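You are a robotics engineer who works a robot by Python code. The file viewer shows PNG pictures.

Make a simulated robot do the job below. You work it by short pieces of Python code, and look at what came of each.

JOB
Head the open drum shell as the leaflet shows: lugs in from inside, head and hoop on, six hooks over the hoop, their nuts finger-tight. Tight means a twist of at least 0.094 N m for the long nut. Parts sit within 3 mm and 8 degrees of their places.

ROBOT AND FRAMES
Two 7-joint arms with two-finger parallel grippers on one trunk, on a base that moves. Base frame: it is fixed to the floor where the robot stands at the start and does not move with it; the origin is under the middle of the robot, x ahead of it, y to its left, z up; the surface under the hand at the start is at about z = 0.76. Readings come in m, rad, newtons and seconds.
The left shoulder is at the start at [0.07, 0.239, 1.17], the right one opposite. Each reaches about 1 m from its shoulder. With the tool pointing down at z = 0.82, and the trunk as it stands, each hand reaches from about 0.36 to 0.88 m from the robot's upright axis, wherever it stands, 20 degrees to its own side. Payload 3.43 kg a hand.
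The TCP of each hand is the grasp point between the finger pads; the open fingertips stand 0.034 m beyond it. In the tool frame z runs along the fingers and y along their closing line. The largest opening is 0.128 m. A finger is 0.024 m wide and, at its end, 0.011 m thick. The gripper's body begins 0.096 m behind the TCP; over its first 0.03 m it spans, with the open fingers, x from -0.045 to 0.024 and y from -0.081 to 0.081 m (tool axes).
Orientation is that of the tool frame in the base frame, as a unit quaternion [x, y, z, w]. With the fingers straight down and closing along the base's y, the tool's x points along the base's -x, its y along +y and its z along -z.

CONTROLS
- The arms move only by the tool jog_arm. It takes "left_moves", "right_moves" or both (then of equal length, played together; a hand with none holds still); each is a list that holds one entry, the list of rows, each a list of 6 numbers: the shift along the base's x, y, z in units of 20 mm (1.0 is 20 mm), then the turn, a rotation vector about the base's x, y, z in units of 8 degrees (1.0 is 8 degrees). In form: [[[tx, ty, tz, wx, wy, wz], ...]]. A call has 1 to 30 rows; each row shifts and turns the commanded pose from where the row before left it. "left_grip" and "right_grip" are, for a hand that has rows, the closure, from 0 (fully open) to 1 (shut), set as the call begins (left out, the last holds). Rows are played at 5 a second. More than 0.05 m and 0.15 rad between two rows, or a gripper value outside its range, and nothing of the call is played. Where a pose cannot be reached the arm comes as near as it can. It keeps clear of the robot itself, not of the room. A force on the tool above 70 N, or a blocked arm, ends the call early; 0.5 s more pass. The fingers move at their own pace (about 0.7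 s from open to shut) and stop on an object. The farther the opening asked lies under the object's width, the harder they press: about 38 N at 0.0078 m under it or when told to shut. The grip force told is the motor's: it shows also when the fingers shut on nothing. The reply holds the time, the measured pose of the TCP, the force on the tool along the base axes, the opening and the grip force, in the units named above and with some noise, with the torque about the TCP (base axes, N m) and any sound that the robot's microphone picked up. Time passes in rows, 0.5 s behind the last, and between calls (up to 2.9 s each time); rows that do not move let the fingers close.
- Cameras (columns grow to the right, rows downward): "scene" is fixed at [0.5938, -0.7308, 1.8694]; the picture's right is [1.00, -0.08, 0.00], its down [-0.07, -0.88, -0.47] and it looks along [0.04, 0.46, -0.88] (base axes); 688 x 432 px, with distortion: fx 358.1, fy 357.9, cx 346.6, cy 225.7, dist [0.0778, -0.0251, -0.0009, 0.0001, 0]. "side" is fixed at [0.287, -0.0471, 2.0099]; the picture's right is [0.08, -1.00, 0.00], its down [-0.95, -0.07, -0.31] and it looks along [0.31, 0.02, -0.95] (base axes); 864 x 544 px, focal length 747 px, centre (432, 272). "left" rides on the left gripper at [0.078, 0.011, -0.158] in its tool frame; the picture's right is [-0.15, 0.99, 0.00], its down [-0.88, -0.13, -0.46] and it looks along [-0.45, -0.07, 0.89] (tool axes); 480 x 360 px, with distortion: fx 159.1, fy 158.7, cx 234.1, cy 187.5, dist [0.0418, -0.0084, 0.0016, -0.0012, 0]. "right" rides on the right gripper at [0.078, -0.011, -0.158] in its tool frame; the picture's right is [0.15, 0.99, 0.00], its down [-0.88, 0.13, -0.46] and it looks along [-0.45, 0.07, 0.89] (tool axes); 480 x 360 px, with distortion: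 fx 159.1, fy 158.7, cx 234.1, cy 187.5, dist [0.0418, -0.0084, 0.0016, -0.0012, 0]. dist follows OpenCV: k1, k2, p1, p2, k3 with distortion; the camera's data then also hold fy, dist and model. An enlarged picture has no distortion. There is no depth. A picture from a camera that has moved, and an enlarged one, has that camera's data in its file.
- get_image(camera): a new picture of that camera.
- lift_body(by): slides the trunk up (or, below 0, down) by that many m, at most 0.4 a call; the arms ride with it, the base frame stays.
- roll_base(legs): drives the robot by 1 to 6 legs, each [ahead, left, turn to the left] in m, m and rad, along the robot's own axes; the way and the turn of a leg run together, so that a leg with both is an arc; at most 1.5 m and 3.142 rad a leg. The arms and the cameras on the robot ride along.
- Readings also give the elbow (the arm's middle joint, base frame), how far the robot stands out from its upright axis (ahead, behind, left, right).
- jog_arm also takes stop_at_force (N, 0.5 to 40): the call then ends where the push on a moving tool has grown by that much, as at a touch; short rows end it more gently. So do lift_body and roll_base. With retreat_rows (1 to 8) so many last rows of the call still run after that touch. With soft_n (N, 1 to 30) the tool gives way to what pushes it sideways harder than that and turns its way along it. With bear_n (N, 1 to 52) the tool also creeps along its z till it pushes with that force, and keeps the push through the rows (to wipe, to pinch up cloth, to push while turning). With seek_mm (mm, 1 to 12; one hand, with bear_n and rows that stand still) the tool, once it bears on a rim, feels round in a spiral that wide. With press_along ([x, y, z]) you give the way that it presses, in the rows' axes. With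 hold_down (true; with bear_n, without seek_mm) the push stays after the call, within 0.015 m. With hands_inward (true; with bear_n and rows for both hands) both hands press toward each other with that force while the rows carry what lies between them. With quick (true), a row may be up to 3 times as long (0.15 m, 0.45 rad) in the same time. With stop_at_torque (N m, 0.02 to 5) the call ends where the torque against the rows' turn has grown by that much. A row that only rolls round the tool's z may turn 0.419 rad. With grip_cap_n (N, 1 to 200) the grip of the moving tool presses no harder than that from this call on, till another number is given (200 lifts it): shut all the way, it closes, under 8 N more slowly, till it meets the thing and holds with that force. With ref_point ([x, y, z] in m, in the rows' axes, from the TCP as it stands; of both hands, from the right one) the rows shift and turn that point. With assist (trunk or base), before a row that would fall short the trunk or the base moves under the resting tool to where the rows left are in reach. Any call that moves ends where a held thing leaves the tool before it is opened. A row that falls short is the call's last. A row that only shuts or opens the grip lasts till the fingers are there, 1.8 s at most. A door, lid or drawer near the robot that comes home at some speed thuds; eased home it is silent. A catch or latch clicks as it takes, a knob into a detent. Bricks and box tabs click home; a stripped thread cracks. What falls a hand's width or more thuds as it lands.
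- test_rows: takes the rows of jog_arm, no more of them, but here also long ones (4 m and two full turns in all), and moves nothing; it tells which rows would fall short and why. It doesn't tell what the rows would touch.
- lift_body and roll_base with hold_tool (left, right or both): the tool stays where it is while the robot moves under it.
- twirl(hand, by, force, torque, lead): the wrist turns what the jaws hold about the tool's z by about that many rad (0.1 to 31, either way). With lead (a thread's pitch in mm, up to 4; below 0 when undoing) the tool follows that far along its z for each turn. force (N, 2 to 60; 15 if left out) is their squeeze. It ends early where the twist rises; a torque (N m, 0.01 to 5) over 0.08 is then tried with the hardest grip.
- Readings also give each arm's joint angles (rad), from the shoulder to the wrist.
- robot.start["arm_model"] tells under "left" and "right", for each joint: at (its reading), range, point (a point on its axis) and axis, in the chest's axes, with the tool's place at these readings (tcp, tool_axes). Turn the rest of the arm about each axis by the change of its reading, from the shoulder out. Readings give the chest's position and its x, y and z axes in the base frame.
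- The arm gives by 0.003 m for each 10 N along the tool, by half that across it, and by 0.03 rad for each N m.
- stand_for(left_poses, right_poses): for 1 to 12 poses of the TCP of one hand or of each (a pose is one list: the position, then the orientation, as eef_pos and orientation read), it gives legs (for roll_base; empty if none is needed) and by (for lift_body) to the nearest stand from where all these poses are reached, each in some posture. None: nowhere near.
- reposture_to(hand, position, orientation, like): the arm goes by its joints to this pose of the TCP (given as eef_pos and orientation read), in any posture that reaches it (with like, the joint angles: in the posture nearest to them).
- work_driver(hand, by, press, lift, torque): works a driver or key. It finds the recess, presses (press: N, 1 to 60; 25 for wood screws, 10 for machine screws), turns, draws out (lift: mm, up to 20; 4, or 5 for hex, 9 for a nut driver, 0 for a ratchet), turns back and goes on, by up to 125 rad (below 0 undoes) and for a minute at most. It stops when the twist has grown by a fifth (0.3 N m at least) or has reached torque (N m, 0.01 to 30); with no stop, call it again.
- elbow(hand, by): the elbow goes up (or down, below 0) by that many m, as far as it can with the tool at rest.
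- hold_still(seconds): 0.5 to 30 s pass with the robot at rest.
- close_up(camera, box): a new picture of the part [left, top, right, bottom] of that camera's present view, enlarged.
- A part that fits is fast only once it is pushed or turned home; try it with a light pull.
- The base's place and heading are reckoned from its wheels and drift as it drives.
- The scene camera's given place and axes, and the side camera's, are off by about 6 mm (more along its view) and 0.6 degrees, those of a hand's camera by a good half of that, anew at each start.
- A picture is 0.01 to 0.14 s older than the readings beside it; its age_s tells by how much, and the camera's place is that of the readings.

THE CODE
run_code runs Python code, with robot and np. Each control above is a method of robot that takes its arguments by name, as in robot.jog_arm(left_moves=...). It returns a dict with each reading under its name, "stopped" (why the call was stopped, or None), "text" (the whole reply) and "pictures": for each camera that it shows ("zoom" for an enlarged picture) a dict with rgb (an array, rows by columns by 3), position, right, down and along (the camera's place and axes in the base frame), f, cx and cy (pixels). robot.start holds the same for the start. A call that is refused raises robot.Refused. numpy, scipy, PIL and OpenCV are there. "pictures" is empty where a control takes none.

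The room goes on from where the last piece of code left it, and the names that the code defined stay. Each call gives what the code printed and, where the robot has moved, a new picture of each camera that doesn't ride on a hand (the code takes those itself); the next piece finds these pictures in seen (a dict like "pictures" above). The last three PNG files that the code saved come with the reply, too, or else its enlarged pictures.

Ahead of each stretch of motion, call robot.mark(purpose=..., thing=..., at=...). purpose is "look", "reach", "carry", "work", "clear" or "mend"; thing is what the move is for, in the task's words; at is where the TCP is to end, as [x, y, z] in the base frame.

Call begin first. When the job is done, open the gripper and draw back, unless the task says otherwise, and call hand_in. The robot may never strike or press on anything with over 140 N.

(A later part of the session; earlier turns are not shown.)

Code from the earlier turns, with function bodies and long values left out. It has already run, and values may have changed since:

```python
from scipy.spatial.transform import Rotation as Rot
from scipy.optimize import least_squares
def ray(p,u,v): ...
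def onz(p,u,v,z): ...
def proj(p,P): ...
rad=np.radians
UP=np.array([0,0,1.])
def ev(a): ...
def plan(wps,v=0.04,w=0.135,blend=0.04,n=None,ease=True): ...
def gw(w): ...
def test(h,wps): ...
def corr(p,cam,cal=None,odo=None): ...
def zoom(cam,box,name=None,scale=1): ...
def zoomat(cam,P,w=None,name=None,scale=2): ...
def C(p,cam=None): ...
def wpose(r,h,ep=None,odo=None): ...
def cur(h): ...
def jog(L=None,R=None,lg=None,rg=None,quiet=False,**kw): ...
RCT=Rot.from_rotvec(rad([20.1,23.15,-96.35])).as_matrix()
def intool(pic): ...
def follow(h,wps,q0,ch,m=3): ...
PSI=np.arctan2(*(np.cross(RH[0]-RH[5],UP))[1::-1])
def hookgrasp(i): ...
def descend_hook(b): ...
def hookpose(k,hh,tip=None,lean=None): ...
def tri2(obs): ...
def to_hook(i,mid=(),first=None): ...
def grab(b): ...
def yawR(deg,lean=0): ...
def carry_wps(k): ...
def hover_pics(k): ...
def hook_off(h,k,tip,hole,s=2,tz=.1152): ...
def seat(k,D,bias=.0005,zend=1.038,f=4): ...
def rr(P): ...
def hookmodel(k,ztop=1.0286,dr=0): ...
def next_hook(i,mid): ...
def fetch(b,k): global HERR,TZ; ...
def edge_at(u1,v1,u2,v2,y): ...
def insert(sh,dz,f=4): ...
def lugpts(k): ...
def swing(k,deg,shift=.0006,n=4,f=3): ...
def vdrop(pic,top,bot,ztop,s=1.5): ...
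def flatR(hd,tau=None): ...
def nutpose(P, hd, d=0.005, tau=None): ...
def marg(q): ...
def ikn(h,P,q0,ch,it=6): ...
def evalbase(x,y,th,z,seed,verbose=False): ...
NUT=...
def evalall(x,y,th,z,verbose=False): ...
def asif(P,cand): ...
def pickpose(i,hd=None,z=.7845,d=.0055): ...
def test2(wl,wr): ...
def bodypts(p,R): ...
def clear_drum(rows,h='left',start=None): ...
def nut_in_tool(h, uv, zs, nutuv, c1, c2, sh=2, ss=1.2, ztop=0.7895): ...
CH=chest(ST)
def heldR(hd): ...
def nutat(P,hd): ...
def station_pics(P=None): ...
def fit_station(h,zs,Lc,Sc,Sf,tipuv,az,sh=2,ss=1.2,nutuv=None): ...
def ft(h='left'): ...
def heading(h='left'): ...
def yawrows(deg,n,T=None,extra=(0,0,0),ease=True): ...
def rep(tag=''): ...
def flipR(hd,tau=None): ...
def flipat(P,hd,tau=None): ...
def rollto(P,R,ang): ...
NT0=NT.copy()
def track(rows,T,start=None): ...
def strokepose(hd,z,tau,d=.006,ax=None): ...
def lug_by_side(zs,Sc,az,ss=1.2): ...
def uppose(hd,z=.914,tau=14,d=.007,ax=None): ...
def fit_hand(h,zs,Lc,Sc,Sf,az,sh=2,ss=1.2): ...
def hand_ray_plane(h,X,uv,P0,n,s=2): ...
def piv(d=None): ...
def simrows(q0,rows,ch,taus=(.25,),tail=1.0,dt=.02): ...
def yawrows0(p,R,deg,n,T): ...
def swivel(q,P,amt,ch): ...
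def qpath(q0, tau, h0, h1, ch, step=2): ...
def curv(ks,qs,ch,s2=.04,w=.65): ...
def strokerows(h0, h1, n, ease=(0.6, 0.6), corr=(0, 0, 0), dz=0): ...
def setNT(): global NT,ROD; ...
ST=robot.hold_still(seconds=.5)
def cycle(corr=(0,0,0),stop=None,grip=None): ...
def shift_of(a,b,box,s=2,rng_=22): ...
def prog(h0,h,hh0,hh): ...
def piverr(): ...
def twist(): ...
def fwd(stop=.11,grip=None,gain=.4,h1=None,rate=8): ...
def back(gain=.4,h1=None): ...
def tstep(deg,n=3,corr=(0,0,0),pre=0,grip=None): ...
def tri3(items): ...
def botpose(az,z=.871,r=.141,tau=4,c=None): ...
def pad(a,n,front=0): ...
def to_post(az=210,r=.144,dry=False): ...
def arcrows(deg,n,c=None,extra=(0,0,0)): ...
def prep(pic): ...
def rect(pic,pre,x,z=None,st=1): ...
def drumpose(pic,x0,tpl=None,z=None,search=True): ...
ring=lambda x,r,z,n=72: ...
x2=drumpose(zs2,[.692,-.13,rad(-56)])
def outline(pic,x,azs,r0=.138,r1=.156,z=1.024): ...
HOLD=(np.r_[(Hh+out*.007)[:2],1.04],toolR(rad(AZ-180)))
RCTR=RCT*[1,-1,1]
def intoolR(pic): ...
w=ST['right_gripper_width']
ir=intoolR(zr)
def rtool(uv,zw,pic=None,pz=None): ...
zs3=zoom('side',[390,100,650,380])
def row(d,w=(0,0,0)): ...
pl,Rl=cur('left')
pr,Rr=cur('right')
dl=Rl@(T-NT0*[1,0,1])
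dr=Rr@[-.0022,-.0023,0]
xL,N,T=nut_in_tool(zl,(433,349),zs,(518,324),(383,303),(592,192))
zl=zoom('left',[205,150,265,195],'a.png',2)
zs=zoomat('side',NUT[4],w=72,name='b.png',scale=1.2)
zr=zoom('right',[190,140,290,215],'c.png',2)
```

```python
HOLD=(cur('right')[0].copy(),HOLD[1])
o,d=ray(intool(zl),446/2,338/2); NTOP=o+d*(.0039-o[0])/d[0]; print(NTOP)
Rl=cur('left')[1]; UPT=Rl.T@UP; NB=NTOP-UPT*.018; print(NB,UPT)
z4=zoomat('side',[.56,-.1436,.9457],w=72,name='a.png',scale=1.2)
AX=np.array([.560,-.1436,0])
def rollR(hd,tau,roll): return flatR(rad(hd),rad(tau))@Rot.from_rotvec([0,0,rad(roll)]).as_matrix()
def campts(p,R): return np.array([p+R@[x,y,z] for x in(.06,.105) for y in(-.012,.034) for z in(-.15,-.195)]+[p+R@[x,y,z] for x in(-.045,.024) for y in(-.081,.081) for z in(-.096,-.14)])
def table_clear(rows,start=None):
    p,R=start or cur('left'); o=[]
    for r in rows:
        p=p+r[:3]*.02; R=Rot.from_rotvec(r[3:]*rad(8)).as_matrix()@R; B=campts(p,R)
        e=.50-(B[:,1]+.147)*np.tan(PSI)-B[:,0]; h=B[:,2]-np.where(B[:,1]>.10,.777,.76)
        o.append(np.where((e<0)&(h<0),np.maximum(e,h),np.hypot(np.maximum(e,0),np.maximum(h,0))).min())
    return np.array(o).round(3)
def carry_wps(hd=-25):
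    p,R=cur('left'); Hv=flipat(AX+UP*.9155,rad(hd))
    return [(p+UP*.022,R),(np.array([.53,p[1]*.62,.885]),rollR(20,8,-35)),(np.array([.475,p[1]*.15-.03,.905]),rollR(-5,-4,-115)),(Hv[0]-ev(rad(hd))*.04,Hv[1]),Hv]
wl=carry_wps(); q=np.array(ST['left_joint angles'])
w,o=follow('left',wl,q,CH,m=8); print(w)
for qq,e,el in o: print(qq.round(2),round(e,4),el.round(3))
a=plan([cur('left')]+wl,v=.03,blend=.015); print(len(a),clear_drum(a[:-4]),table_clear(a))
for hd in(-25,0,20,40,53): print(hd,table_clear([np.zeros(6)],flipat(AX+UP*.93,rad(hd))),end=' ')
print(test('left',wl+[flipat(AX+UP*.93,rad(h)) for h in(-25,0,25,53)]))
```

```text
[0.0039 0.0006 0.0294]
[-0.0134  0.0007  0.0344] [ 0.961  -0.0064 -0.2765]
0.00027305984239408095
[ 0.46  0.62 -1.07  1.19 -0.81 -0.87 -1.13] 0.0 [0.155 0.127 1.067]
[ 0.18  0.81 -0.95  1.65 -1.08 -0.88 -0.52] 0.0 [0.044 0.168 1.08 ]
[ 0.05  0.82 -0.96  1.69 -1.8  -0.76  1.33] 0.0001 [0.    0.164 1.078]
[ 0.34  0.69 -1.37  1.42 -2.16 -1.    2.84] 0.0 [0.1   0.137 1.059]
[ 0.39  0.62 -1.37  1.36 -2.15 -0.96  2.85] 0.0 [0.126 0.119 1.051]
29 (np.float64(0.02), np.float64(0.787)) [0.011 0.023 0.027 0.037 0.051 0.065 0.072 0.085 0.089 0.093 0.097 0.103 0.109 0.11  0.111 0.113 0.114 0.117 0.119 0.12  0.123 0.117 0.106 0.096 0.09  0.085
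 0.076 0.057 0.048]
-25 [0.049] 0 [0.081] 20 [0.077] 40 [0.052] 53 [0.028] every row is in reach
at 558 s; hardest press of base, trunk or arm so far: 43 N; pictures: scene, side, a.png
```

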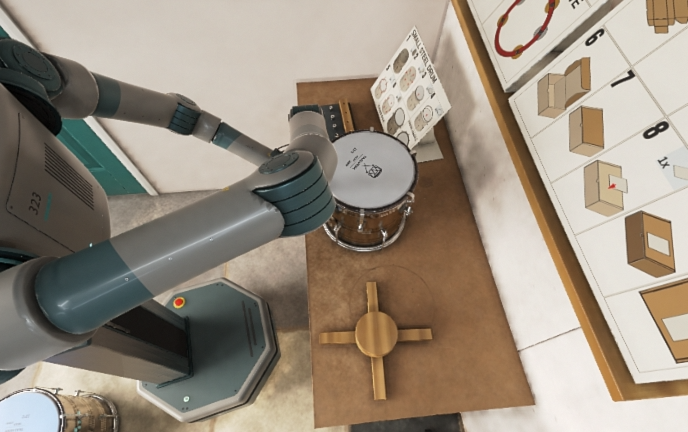

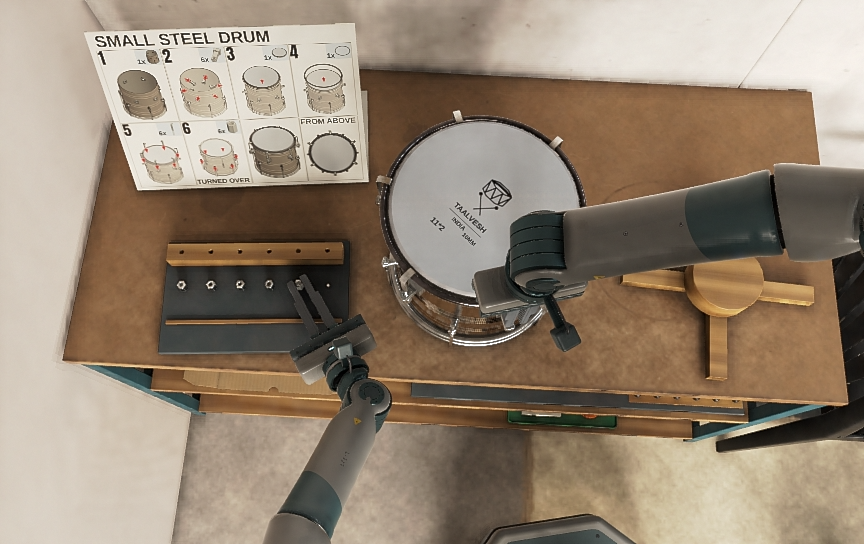

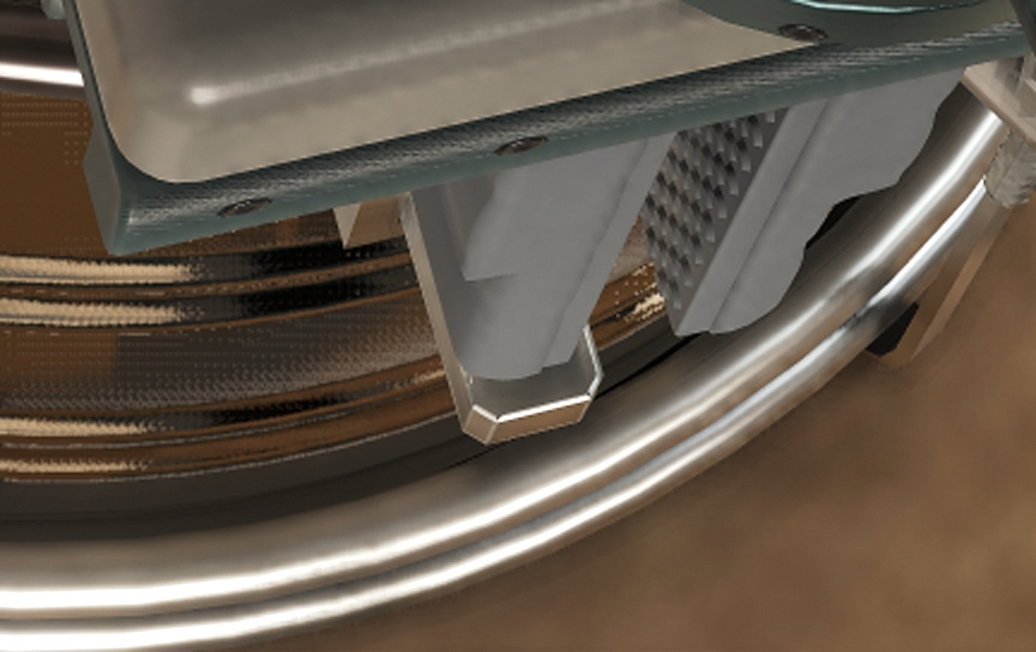

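```python
AZ=198.2
H=lug_by_side(z4,[(497,420),(591,396)],rad(AZ)); AX=H*[1,1,0]
NB=np.array([-.0134,.0003,.034]); NT=NB.copy()
wl=carry_wps(); a=plan([cur('left')]+wl,v=.03,blend=.015)
b=np.zeros_like(a); b[2,2]=-.001/.02
robot.mark(purpose='carry',thing='nut',at=wl[-1][0].tolist())
jog(a,b); print(ST.get('right_mean force'),wl[-1][0])
zl=zoom('left',[205,160,265,205],'a.png',2)
zs=zoomat('side',AX+UP*.93,w=72,name='b.png',scale=1.2)
zr=zoom('right',[210,145,270,190],'c.png',2)
```

```text
hole [ 0.5609 -0.1435  0.9457] edge dir -71.0
left [ 0.5361 -0.135   0.8927] F [-0.6, 0.7, -0.8] T [0.0, 0.03, 0.03] w 0.0125 21.6 q [ 0.4   0.62 -1.39  1.36 -2.13 -0.97  2.84]
right [ 0.5544 -0.1464  1.0376] F [0.2, -0.5, 3.1] T [-0.02, -0.08, -0.05] w 0.009 37.7 q [ 1.73 -0.08 -2.13  1.45 -1.31  1.03 -1.81]
t 563.8 stop None ["left joints allow a turn about the tool's z of: [6.283, -0.175]", "right joints allow a turn about the tool's z of: [5.061, -1.222]", 'hardest press of base, trunk or arm so far: 43 N', 'stops so far: 1']
None [ 0.5345 -0.1316  0.8932]
at 564 s; hardest press of base, trunk or arm so far: 43 N; pictures: scene, side, a.png, b.png, c.png
```

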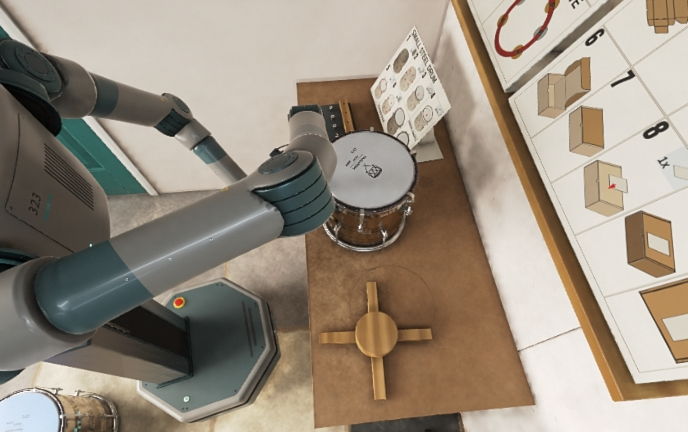

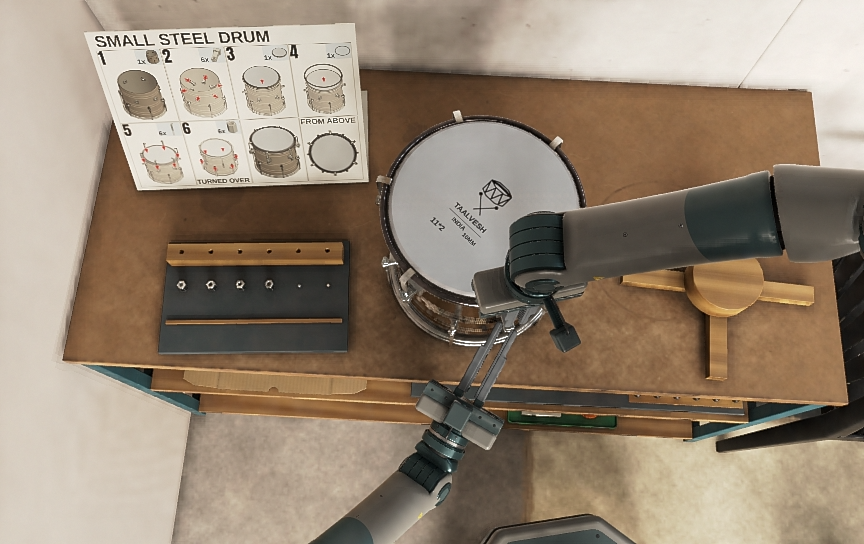

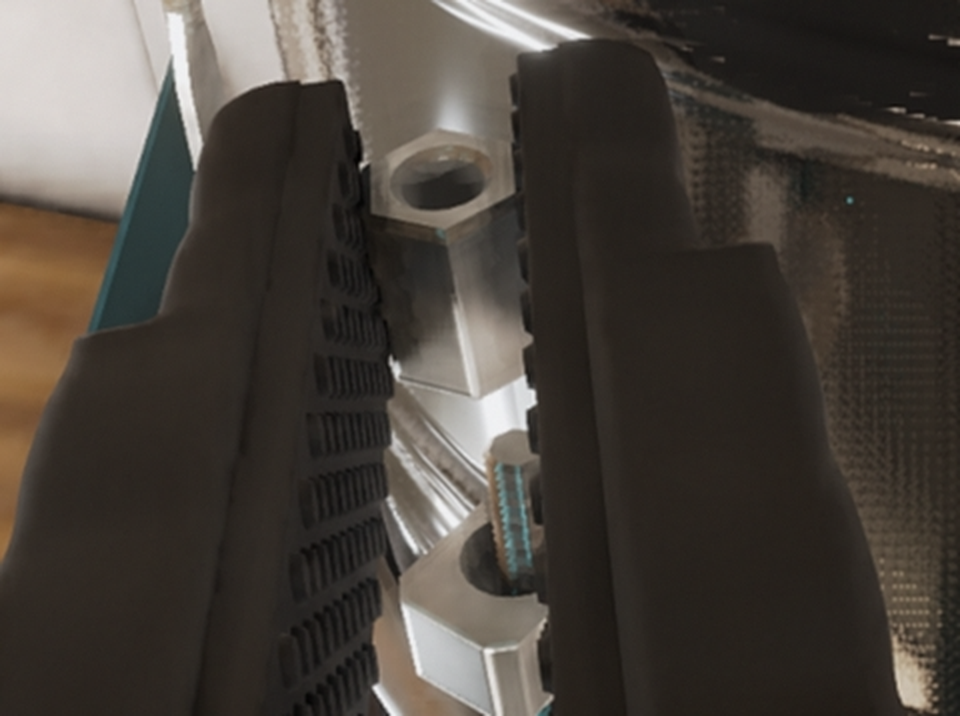

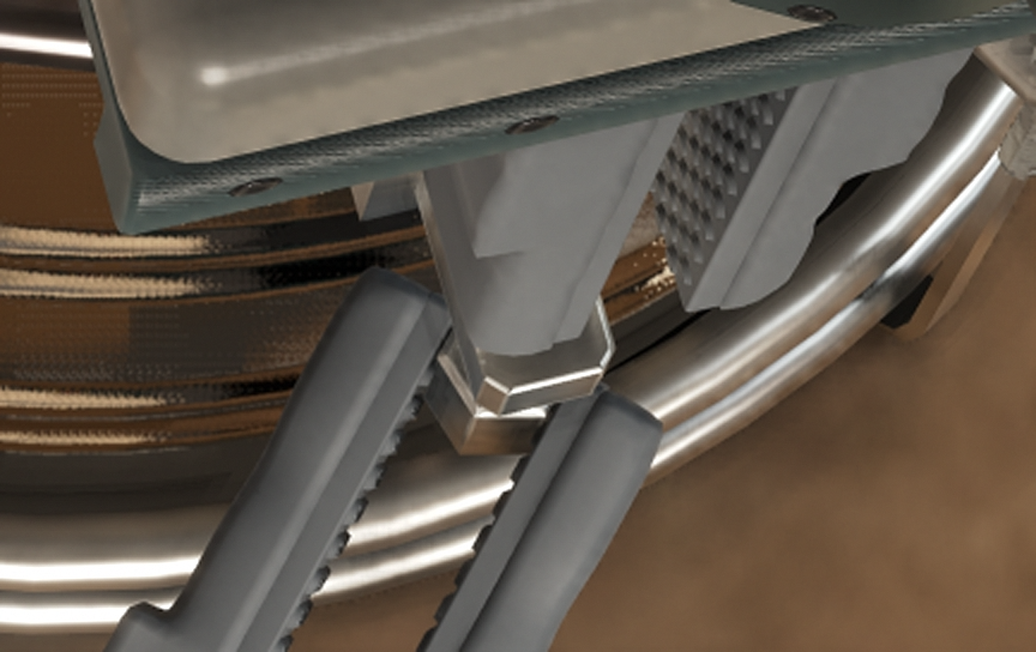

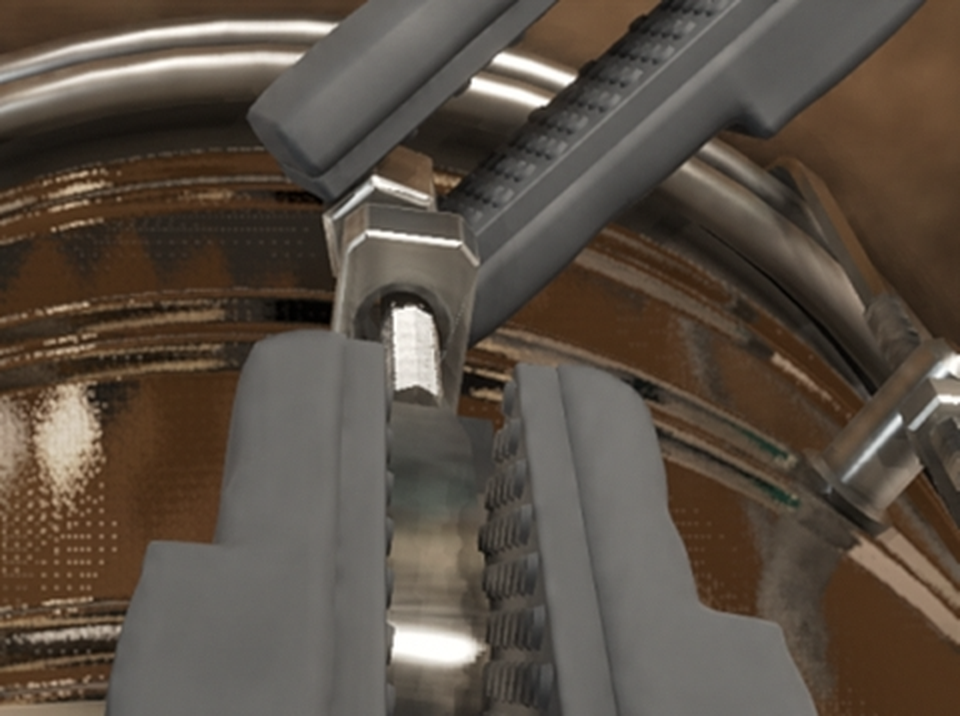

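```python
def fit2(h,zs,Lp,Sc,Sf,tipuv,az,sh=2,ss=1.2):
    p,R=wpose(h['st'],'left'); ih=intool(h); w=h['st']['left_gripper_width']
    cs=[onz(C(zs),u/ss,v/ss,.9457) for u,v in Sc]; mid=(cs[0]+cs[1])/2; out=ev(rad(az)); t=np.cross(UP,out); H=mid-out*.0097
    def f(x):
        e=[proj(ih,R.T@(mid+t*.005*s-UP*.01*lo-x))[0]*sh-uv for s,lo,uv in Lp]
        e+=[proj(C(zs),x+R@np.array([-.0117,s*(w/2+.0005),.034]))[0]*ss-uv for s,uv in Sf]
        return np.concatenate(e)/10
    s=least_squares(f,p,x_scale=1e-3); x=s.x
    o,d=ray(ih,tipuv[0]/sh,tipuv[1]/sh); o=x+R@o; d=R@d; k=((H-o)[:2]@d[:2])/(d[:2]@d[:2]); tip=o+k*d; tip2=o+d*(.9235-o[2])/d[2]
    M=x+R@NB
    print('hole',H.round(4),'tcp err',(x-p).round(4),'res',s.fun.round(2),'\nrod tip',tip.round(4),'at z .9235',tip2.round(4),'mouth',M.round(4),'tip-mouth',(tip-M).round(4))
    return x,H,tip,tip-M
xs,H,tip,D=fit2(zl,zs,[(1,1,(413,617)),(-1,1,(484,651)),(1,0,(423,671))],[(508,394),(601,371)],[(1,(441,296)),(-1,(606,387))],(516,447),AZ)
print(proj(intool(zl),NB+[0,0,0])*2,proj(intool(zl),NTOP)*2)
Rl=cur('left')[1]; print('nut axis',np.degrees(Rl@UPT))
```

```text
hole [ 0.5606 -0.143   0.9457] tcp err [ 0.001  -0.0011 -0.0011] res [-0.82 -1.14  0.7   0.18 -0.13  1.01  2.67  1.57 -2.47 -1.37] 
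rod tip [ 0.5613 -0.1417  0.9221] at z .9235 [ 0.5626 -0.1424  0.9235] mouth [ 0.5634 -0.1453  0.9138] tip-mouth [-0.0021  0.0036  0.0083]
[[473.3632 351.1031]] [[445.7639 178.7082]]
nut axis [ -0.4683  -0.3565 -57.2928]
at 564 s; hardest press of base, trunk or arm so far: 43 N; pictures: none, as the robot has not moved
```

```python
NB[1]=0; NT=NB.copy()
d=np.array([-.0014,.0037,.005])
robot.mark(purpose='carry',thing='nut',at=(cur('left')[0]+d).tolist())
jog(L=[row(d*[.7,.7,.4]),row(d*[.3,.3,.6])])
zl=zoom('left',[205,160,265,205],'a.png',2)
zs=zoomat('side',AX+UP*.93,w=72,name='b.png',scale=1.2)
zr=zoom('right',[210,145,270,190],'c.png',2)
```

```text
left [ 0.5354 -0.1312  0.8981] F [0.0, -0.5, 0.4] T [0.02, 0.02, -0.02] w 0.0124 20.9 q [ 0.4   0.64 -1.38  1.39 -2.13 -0.96  2.84]
t 564.8 stop None ["left joints allow a turn about the tool's z of: [6.283, -0.175]", 'hardest press of base, trunk or arm so far: 43 N', 'stops so far: 1']
at 565 s; hardest press of base, trunk or arm so far: 43 N; pictures: scene, side, a.png, b.png, c.png
```

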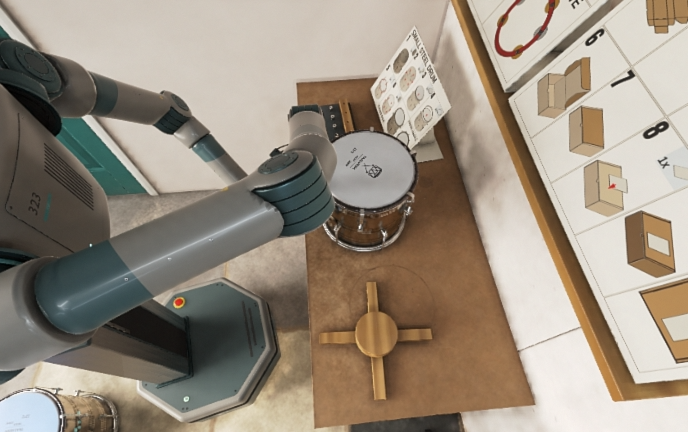

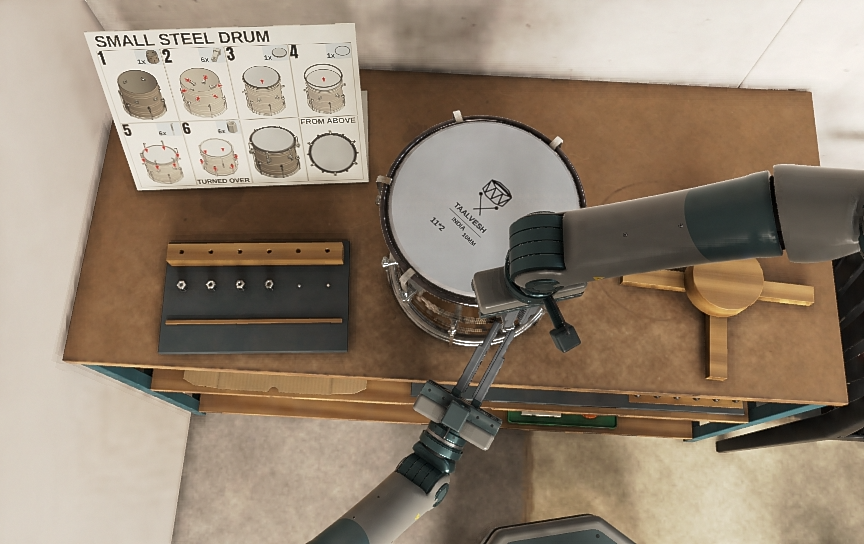

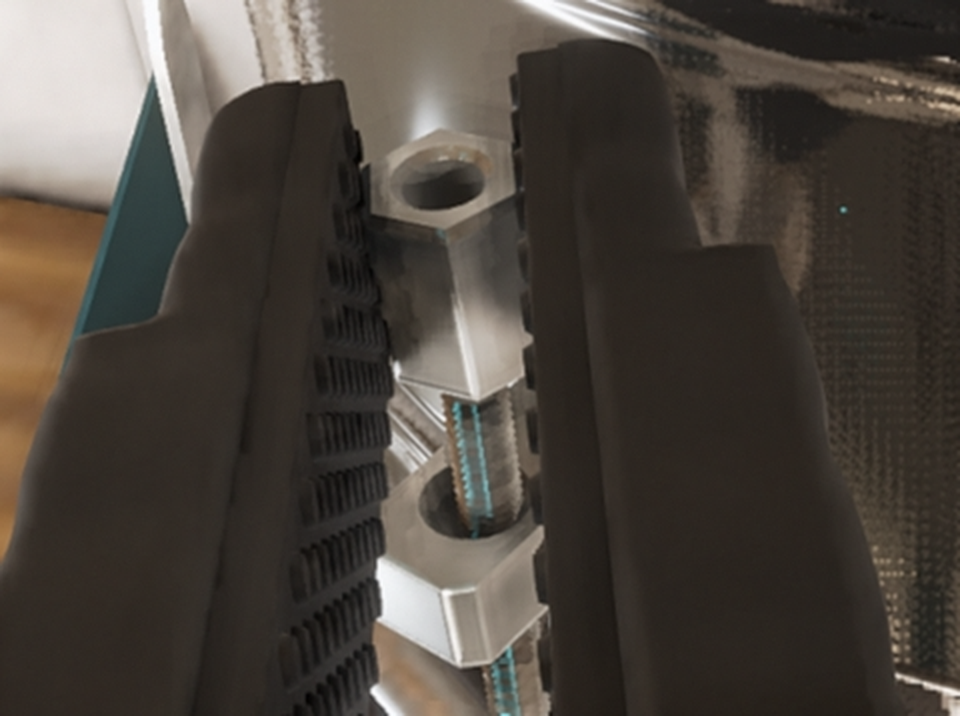

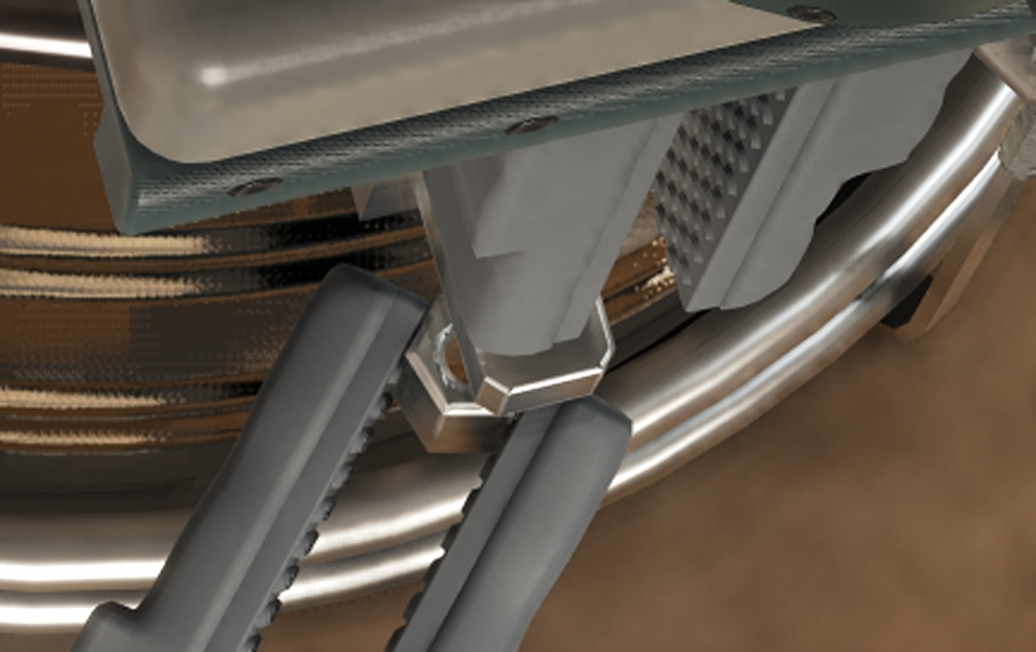

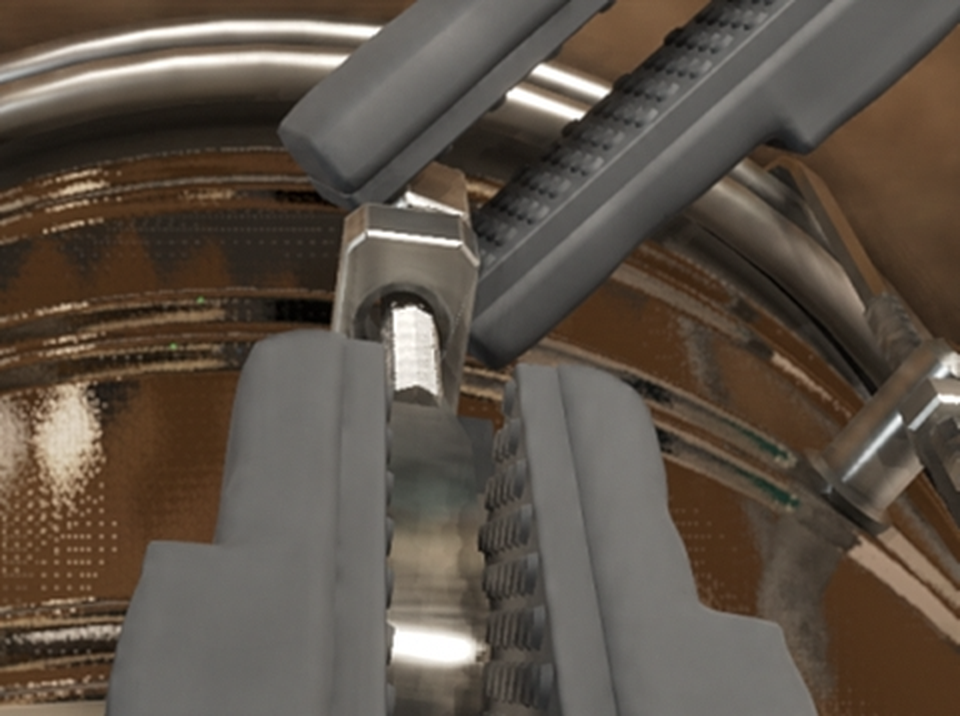

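```python
print('mouth by side',onz(C(zs),476/1.2,355/1.2,.9188).round(4))
p0=cur('left')[0]
robot.mark(purpose='carry',thing='nut',at=(p0+UP*.015).tolist())
jog(L=np.tile(row([0,0,.002]),(8,1)),stop_at_force=3.5)
p,R=cur('left'); print('rose',p-p0,'mouth',p+R@NB,ST['right_ft_force'])
zl=zoom('left',[205,160,265,205],'a.png',2)
zs=zoomat('side',AX+UP*.93,w=72,name='b.png',scale=1.2)
```

```text
mouth by side [ 0.5603 -0.1402  0.9188]
left [ 0.536  -0.131   0.9119] F [0.8, -1.5, -1.1] T [0.11, -0.07, -0.05] w 0.0126 21.9 q [ 0.41  0.66 -1.38  1.44 -2.11 -0.93  2.81]
t 567.2 stop stopped in row 8 (left hand): the force on the tool changed by as much as was asked; the commanded pose now lies on the row's line, as far along as the tool got ["left joints allow a turn about the tool's z of: [6.283, -0.175]", 'hardest press of base, trunk or arm so far: 43 N', 'stops so far: 1', "stopped in row 8 (left hand): the force on the tool changed by as much as was asked; the commanded pose now lies on the row's line, as far along as the tool got"]
rose [0.0006 0.0002 0.0138] mouth [ 0.562  -0.1406  0.9342] [-0.5, 0.2, 0.4]
at 567 s; hardest press of base, trunk or arm so far: 43 N; pictures: scene, side, a.png, b.png
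```

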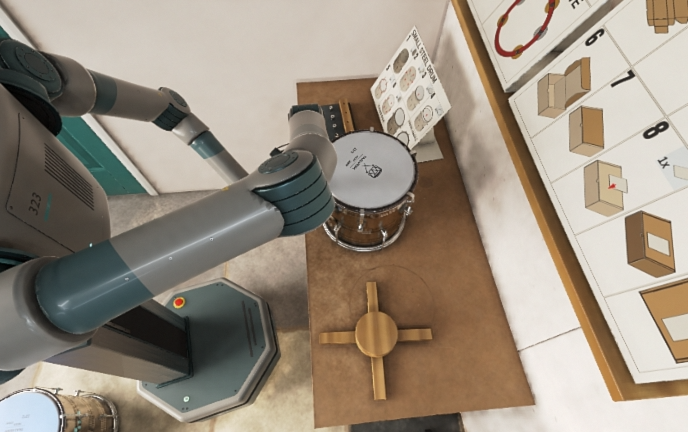

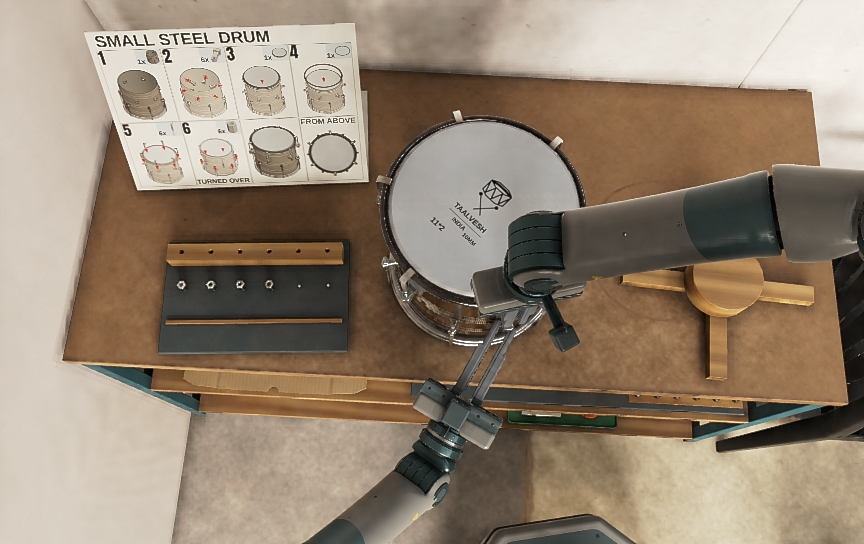

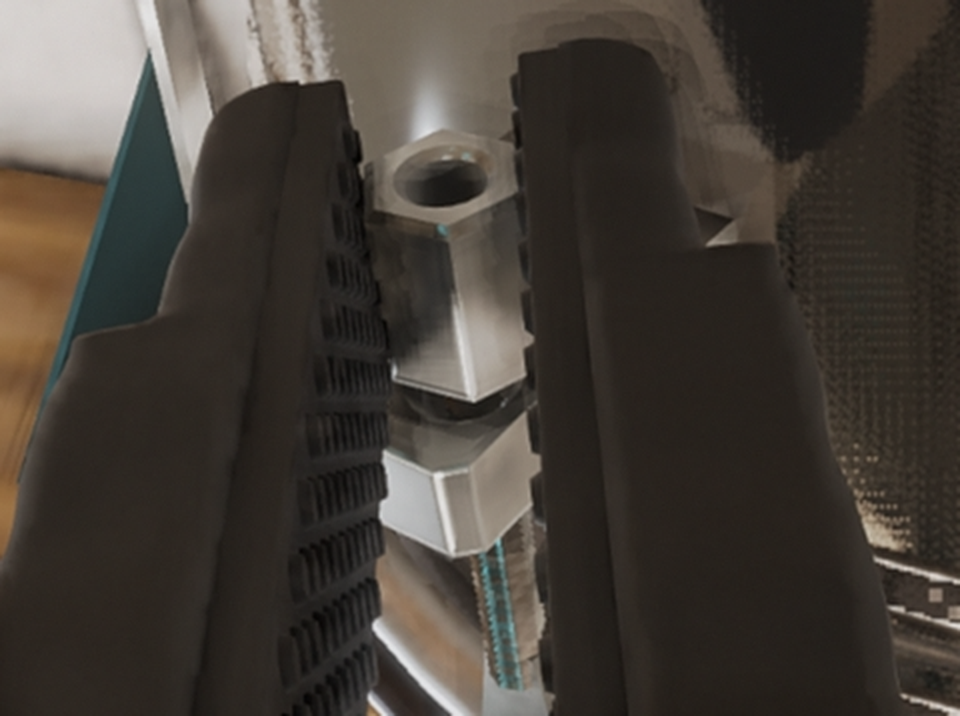

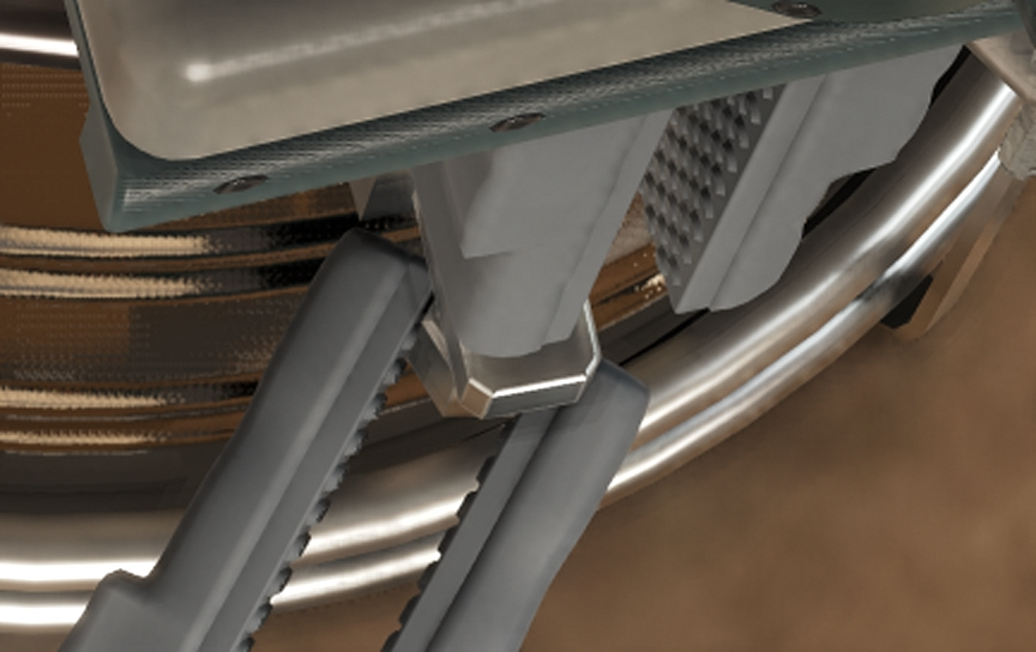

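```python
p0,R0=cur('left'); m0=p0+R0@NB
rows=yawrows(78,14,extra=(0,-.0012,0))
robot.mark(purpose='work',thing='nut',at=(p0+rows[:,:3].sum(0)*.02).tolist())
jog(L=rows,bear_n=3,press_along=[0,0,1])
p,R=cur('left'); print('hd',heading(),'mouth',p+R@NB,(p+R@NB-m0).round(4),ST['right_ft_force'],ST['right_ft_torque'])
print(ST['text'][-600:])
zl=zoom('left',[205,160,265,205],'a.png',2)
zs=zoomat('side',AX+UP*.93,w=72,name='b.png',scale=1.2)
```

```text
left [ 0.5431 -0.1675  0.9129] F [-1.0, 3.3, -3.3] T [-0.27, -0.07, 0.04] w 0.0125 21.1 q [ 0.17 -0.1  -0.82  1.11 -1.8  -1.58  1.86]
t 570.5 stop None ["left joints allow a turn about the tool's z of: [1.047, -1.047]", 'hardest press of base, trunk or arm so far: 43 N', 'stops so far: 1']
hd 52.964981243064244 mouth [ 0.5604 -0.1415  0.9351] [-0.0016 -0.0009  0.0009] [-0.1, -3.3, 3.1] [-0.17, 0.05, 0.0]
-3.3, 3.1]
right_ft_torque: [-0.17, 0.05, 0.0]
right_gripper_width: 0.009
right_gripper_force: 38.3
right_joint angles: [1.733, -0.082, -2.124, 1.445, -1.302, 1.04, -1.819]
right_elbow: [0.5371, -0.4436, 1.4399]
left joints allow a turn about the tool's z of: [1.047, -1.047]
trunk travel left (down, up): [-0.867, 0.073]
robot x, y, heading: [0.02, -0.3834, 0.224]
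stands out: [0.622, 0.299, 0.305, 0.304]
chest position: [0.0253, -0.3824, 1.3872]
chest axes: [[0.9748, 0.2231, -0.0037], [-0.2231, 0.9748, 0.0], [0.0037, 0.0008, 1.0]]
hardest press of base, trunk or arm so far: 43 N
stops so far: 1
at 571 s; hardest press of base, trunk or arm so far: 43 N; pictures: scene, side, a.png, b.png
```

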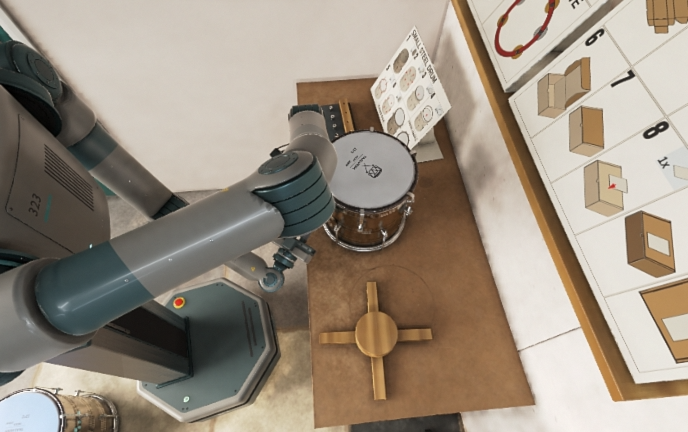

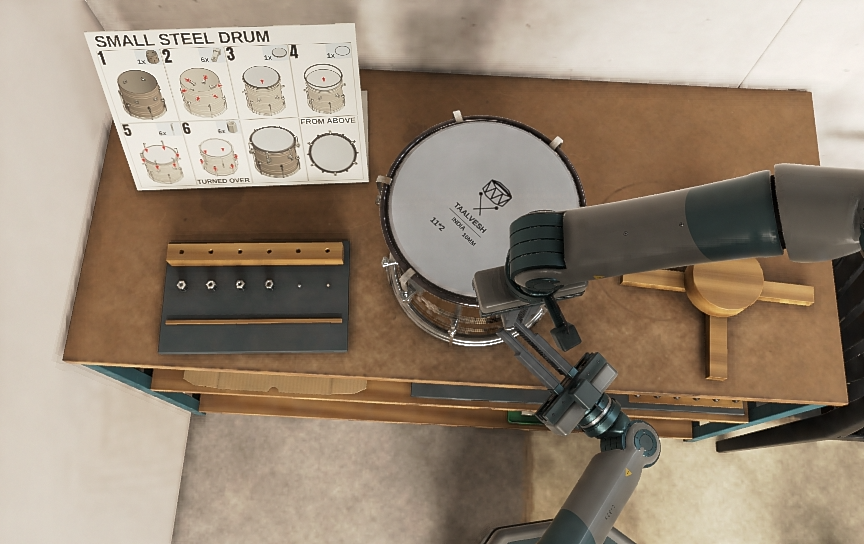

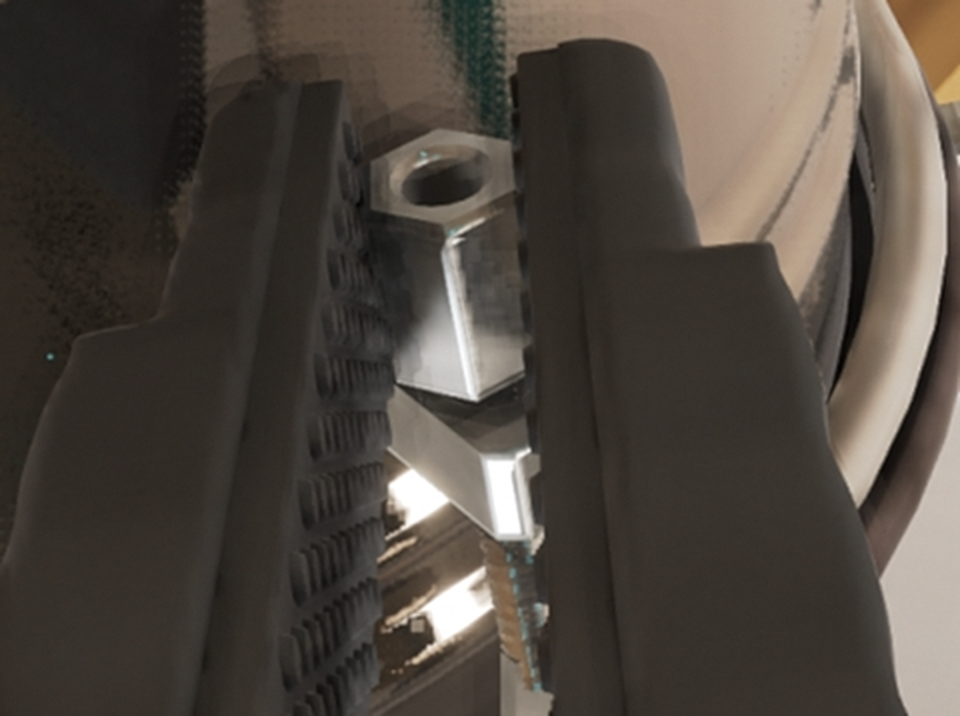

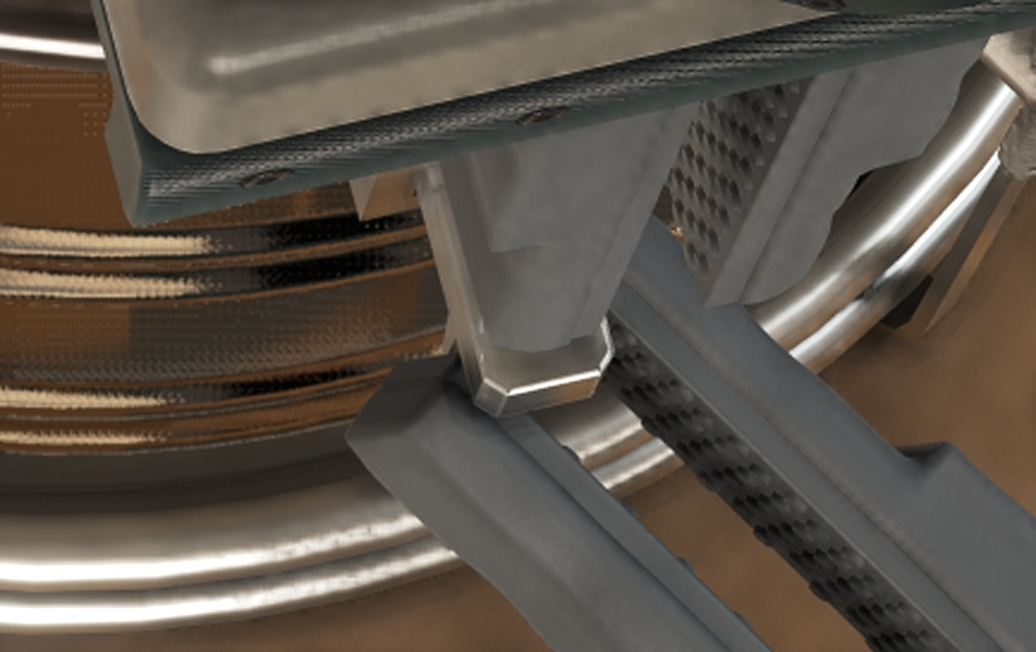

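```python
p0=cur('left')[0]
jog(L=[row([0,.0005,-.0015]),row([0,.0005,-.0015]),np.zeros(6),np.zeros(6)])
print(cur('left')[0]-p0,ST['left_mean force'],ST['right_mean force'])
zl=zoom('left',[205,160,265,205],'a.png',2)
```

```text
left [ 0.5453 -0.1667  0.9134] F [-0.7, 1.6, 2.0] T [-0.1, -0.12, 0.06] w 0.0125 21.0 q [ 0.17 -0.1  -0.82  1.1  -1.8  -1.59  1.87]
t 571.4 stop None ["left joints allow a turn about the tool's z of: [1.047, -1.047]", 'hardest press of base, trunk or arm so far: 43 N', 'stops so far: 1']
[0.0022 0.0008 0.0005] [-0.89, 1.66, 1.82] [1.56, -1.36, -0.07]
at 571 s; hardest press of base, trunk or arm so far: 43 N; pictures: scene, side, a.png
```

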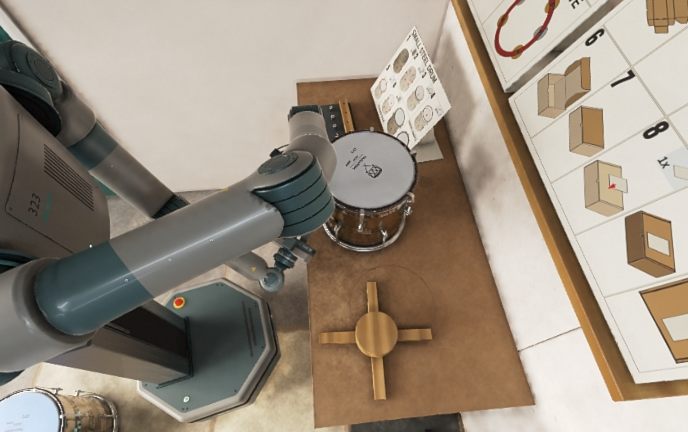

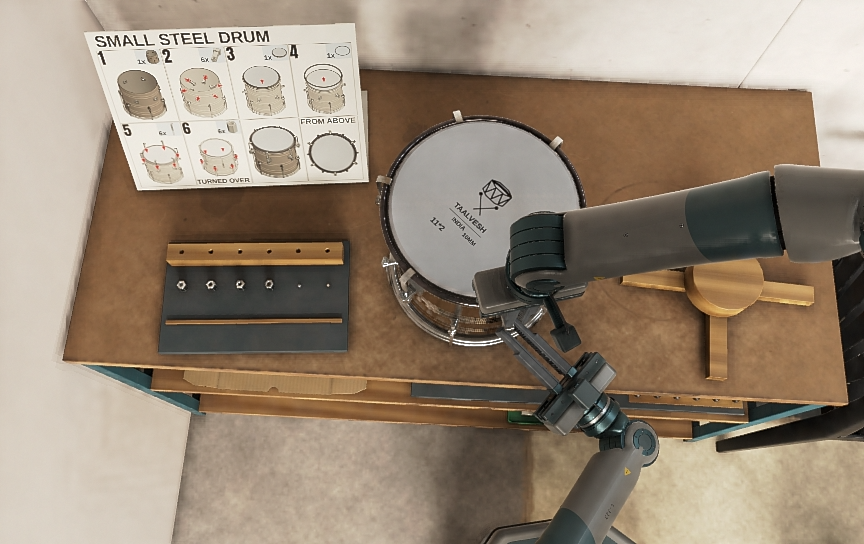

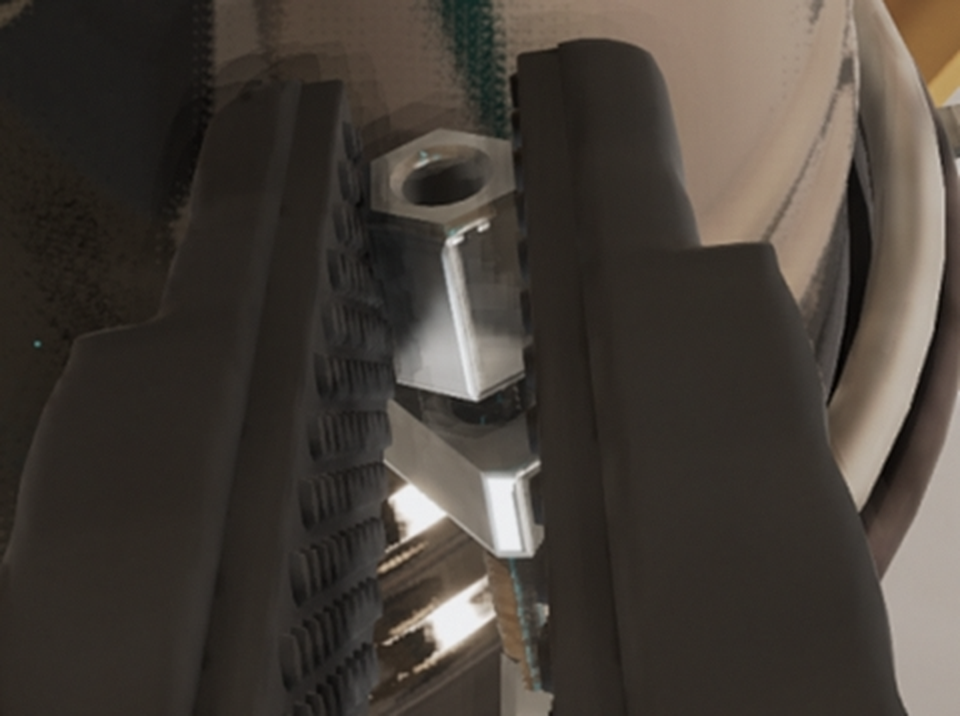

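```python
p0=cur('left')[0]
jog(L=[row([0,0,-.0016]),np.zeros(6),np.zeros(6)])
print(cur('left')[0]-p0,ST['left_mean force'],ST['right_mean force'])
zl=zoom('left',[205,160,265,205],'a.png',2)
```

```text
left [ 0.5453 -0.1667  0.9133] F [-1.2, 1.6, 4.9] T [-0.1, -0.14, 0.05] w 0.0125 20.8 q [ 0.17 -0.1  -0.82  1.1  -1.8  -1.59  1.87]
t 572.1 stop None ["left joints allow a turn about the tool's z of: [1.047, -1.047]", 'hardest press of base, trunk or arm so far: 43 N', 'stops so far: 1']
[ 0.      0.     -0.0001] [-0.97, 2.37, 5.2] [1.89, -2.2, -0.27]
at 572 s; hardest press of base, trunk or arm so far: 43 N; pictures: scene, side, a.png
```

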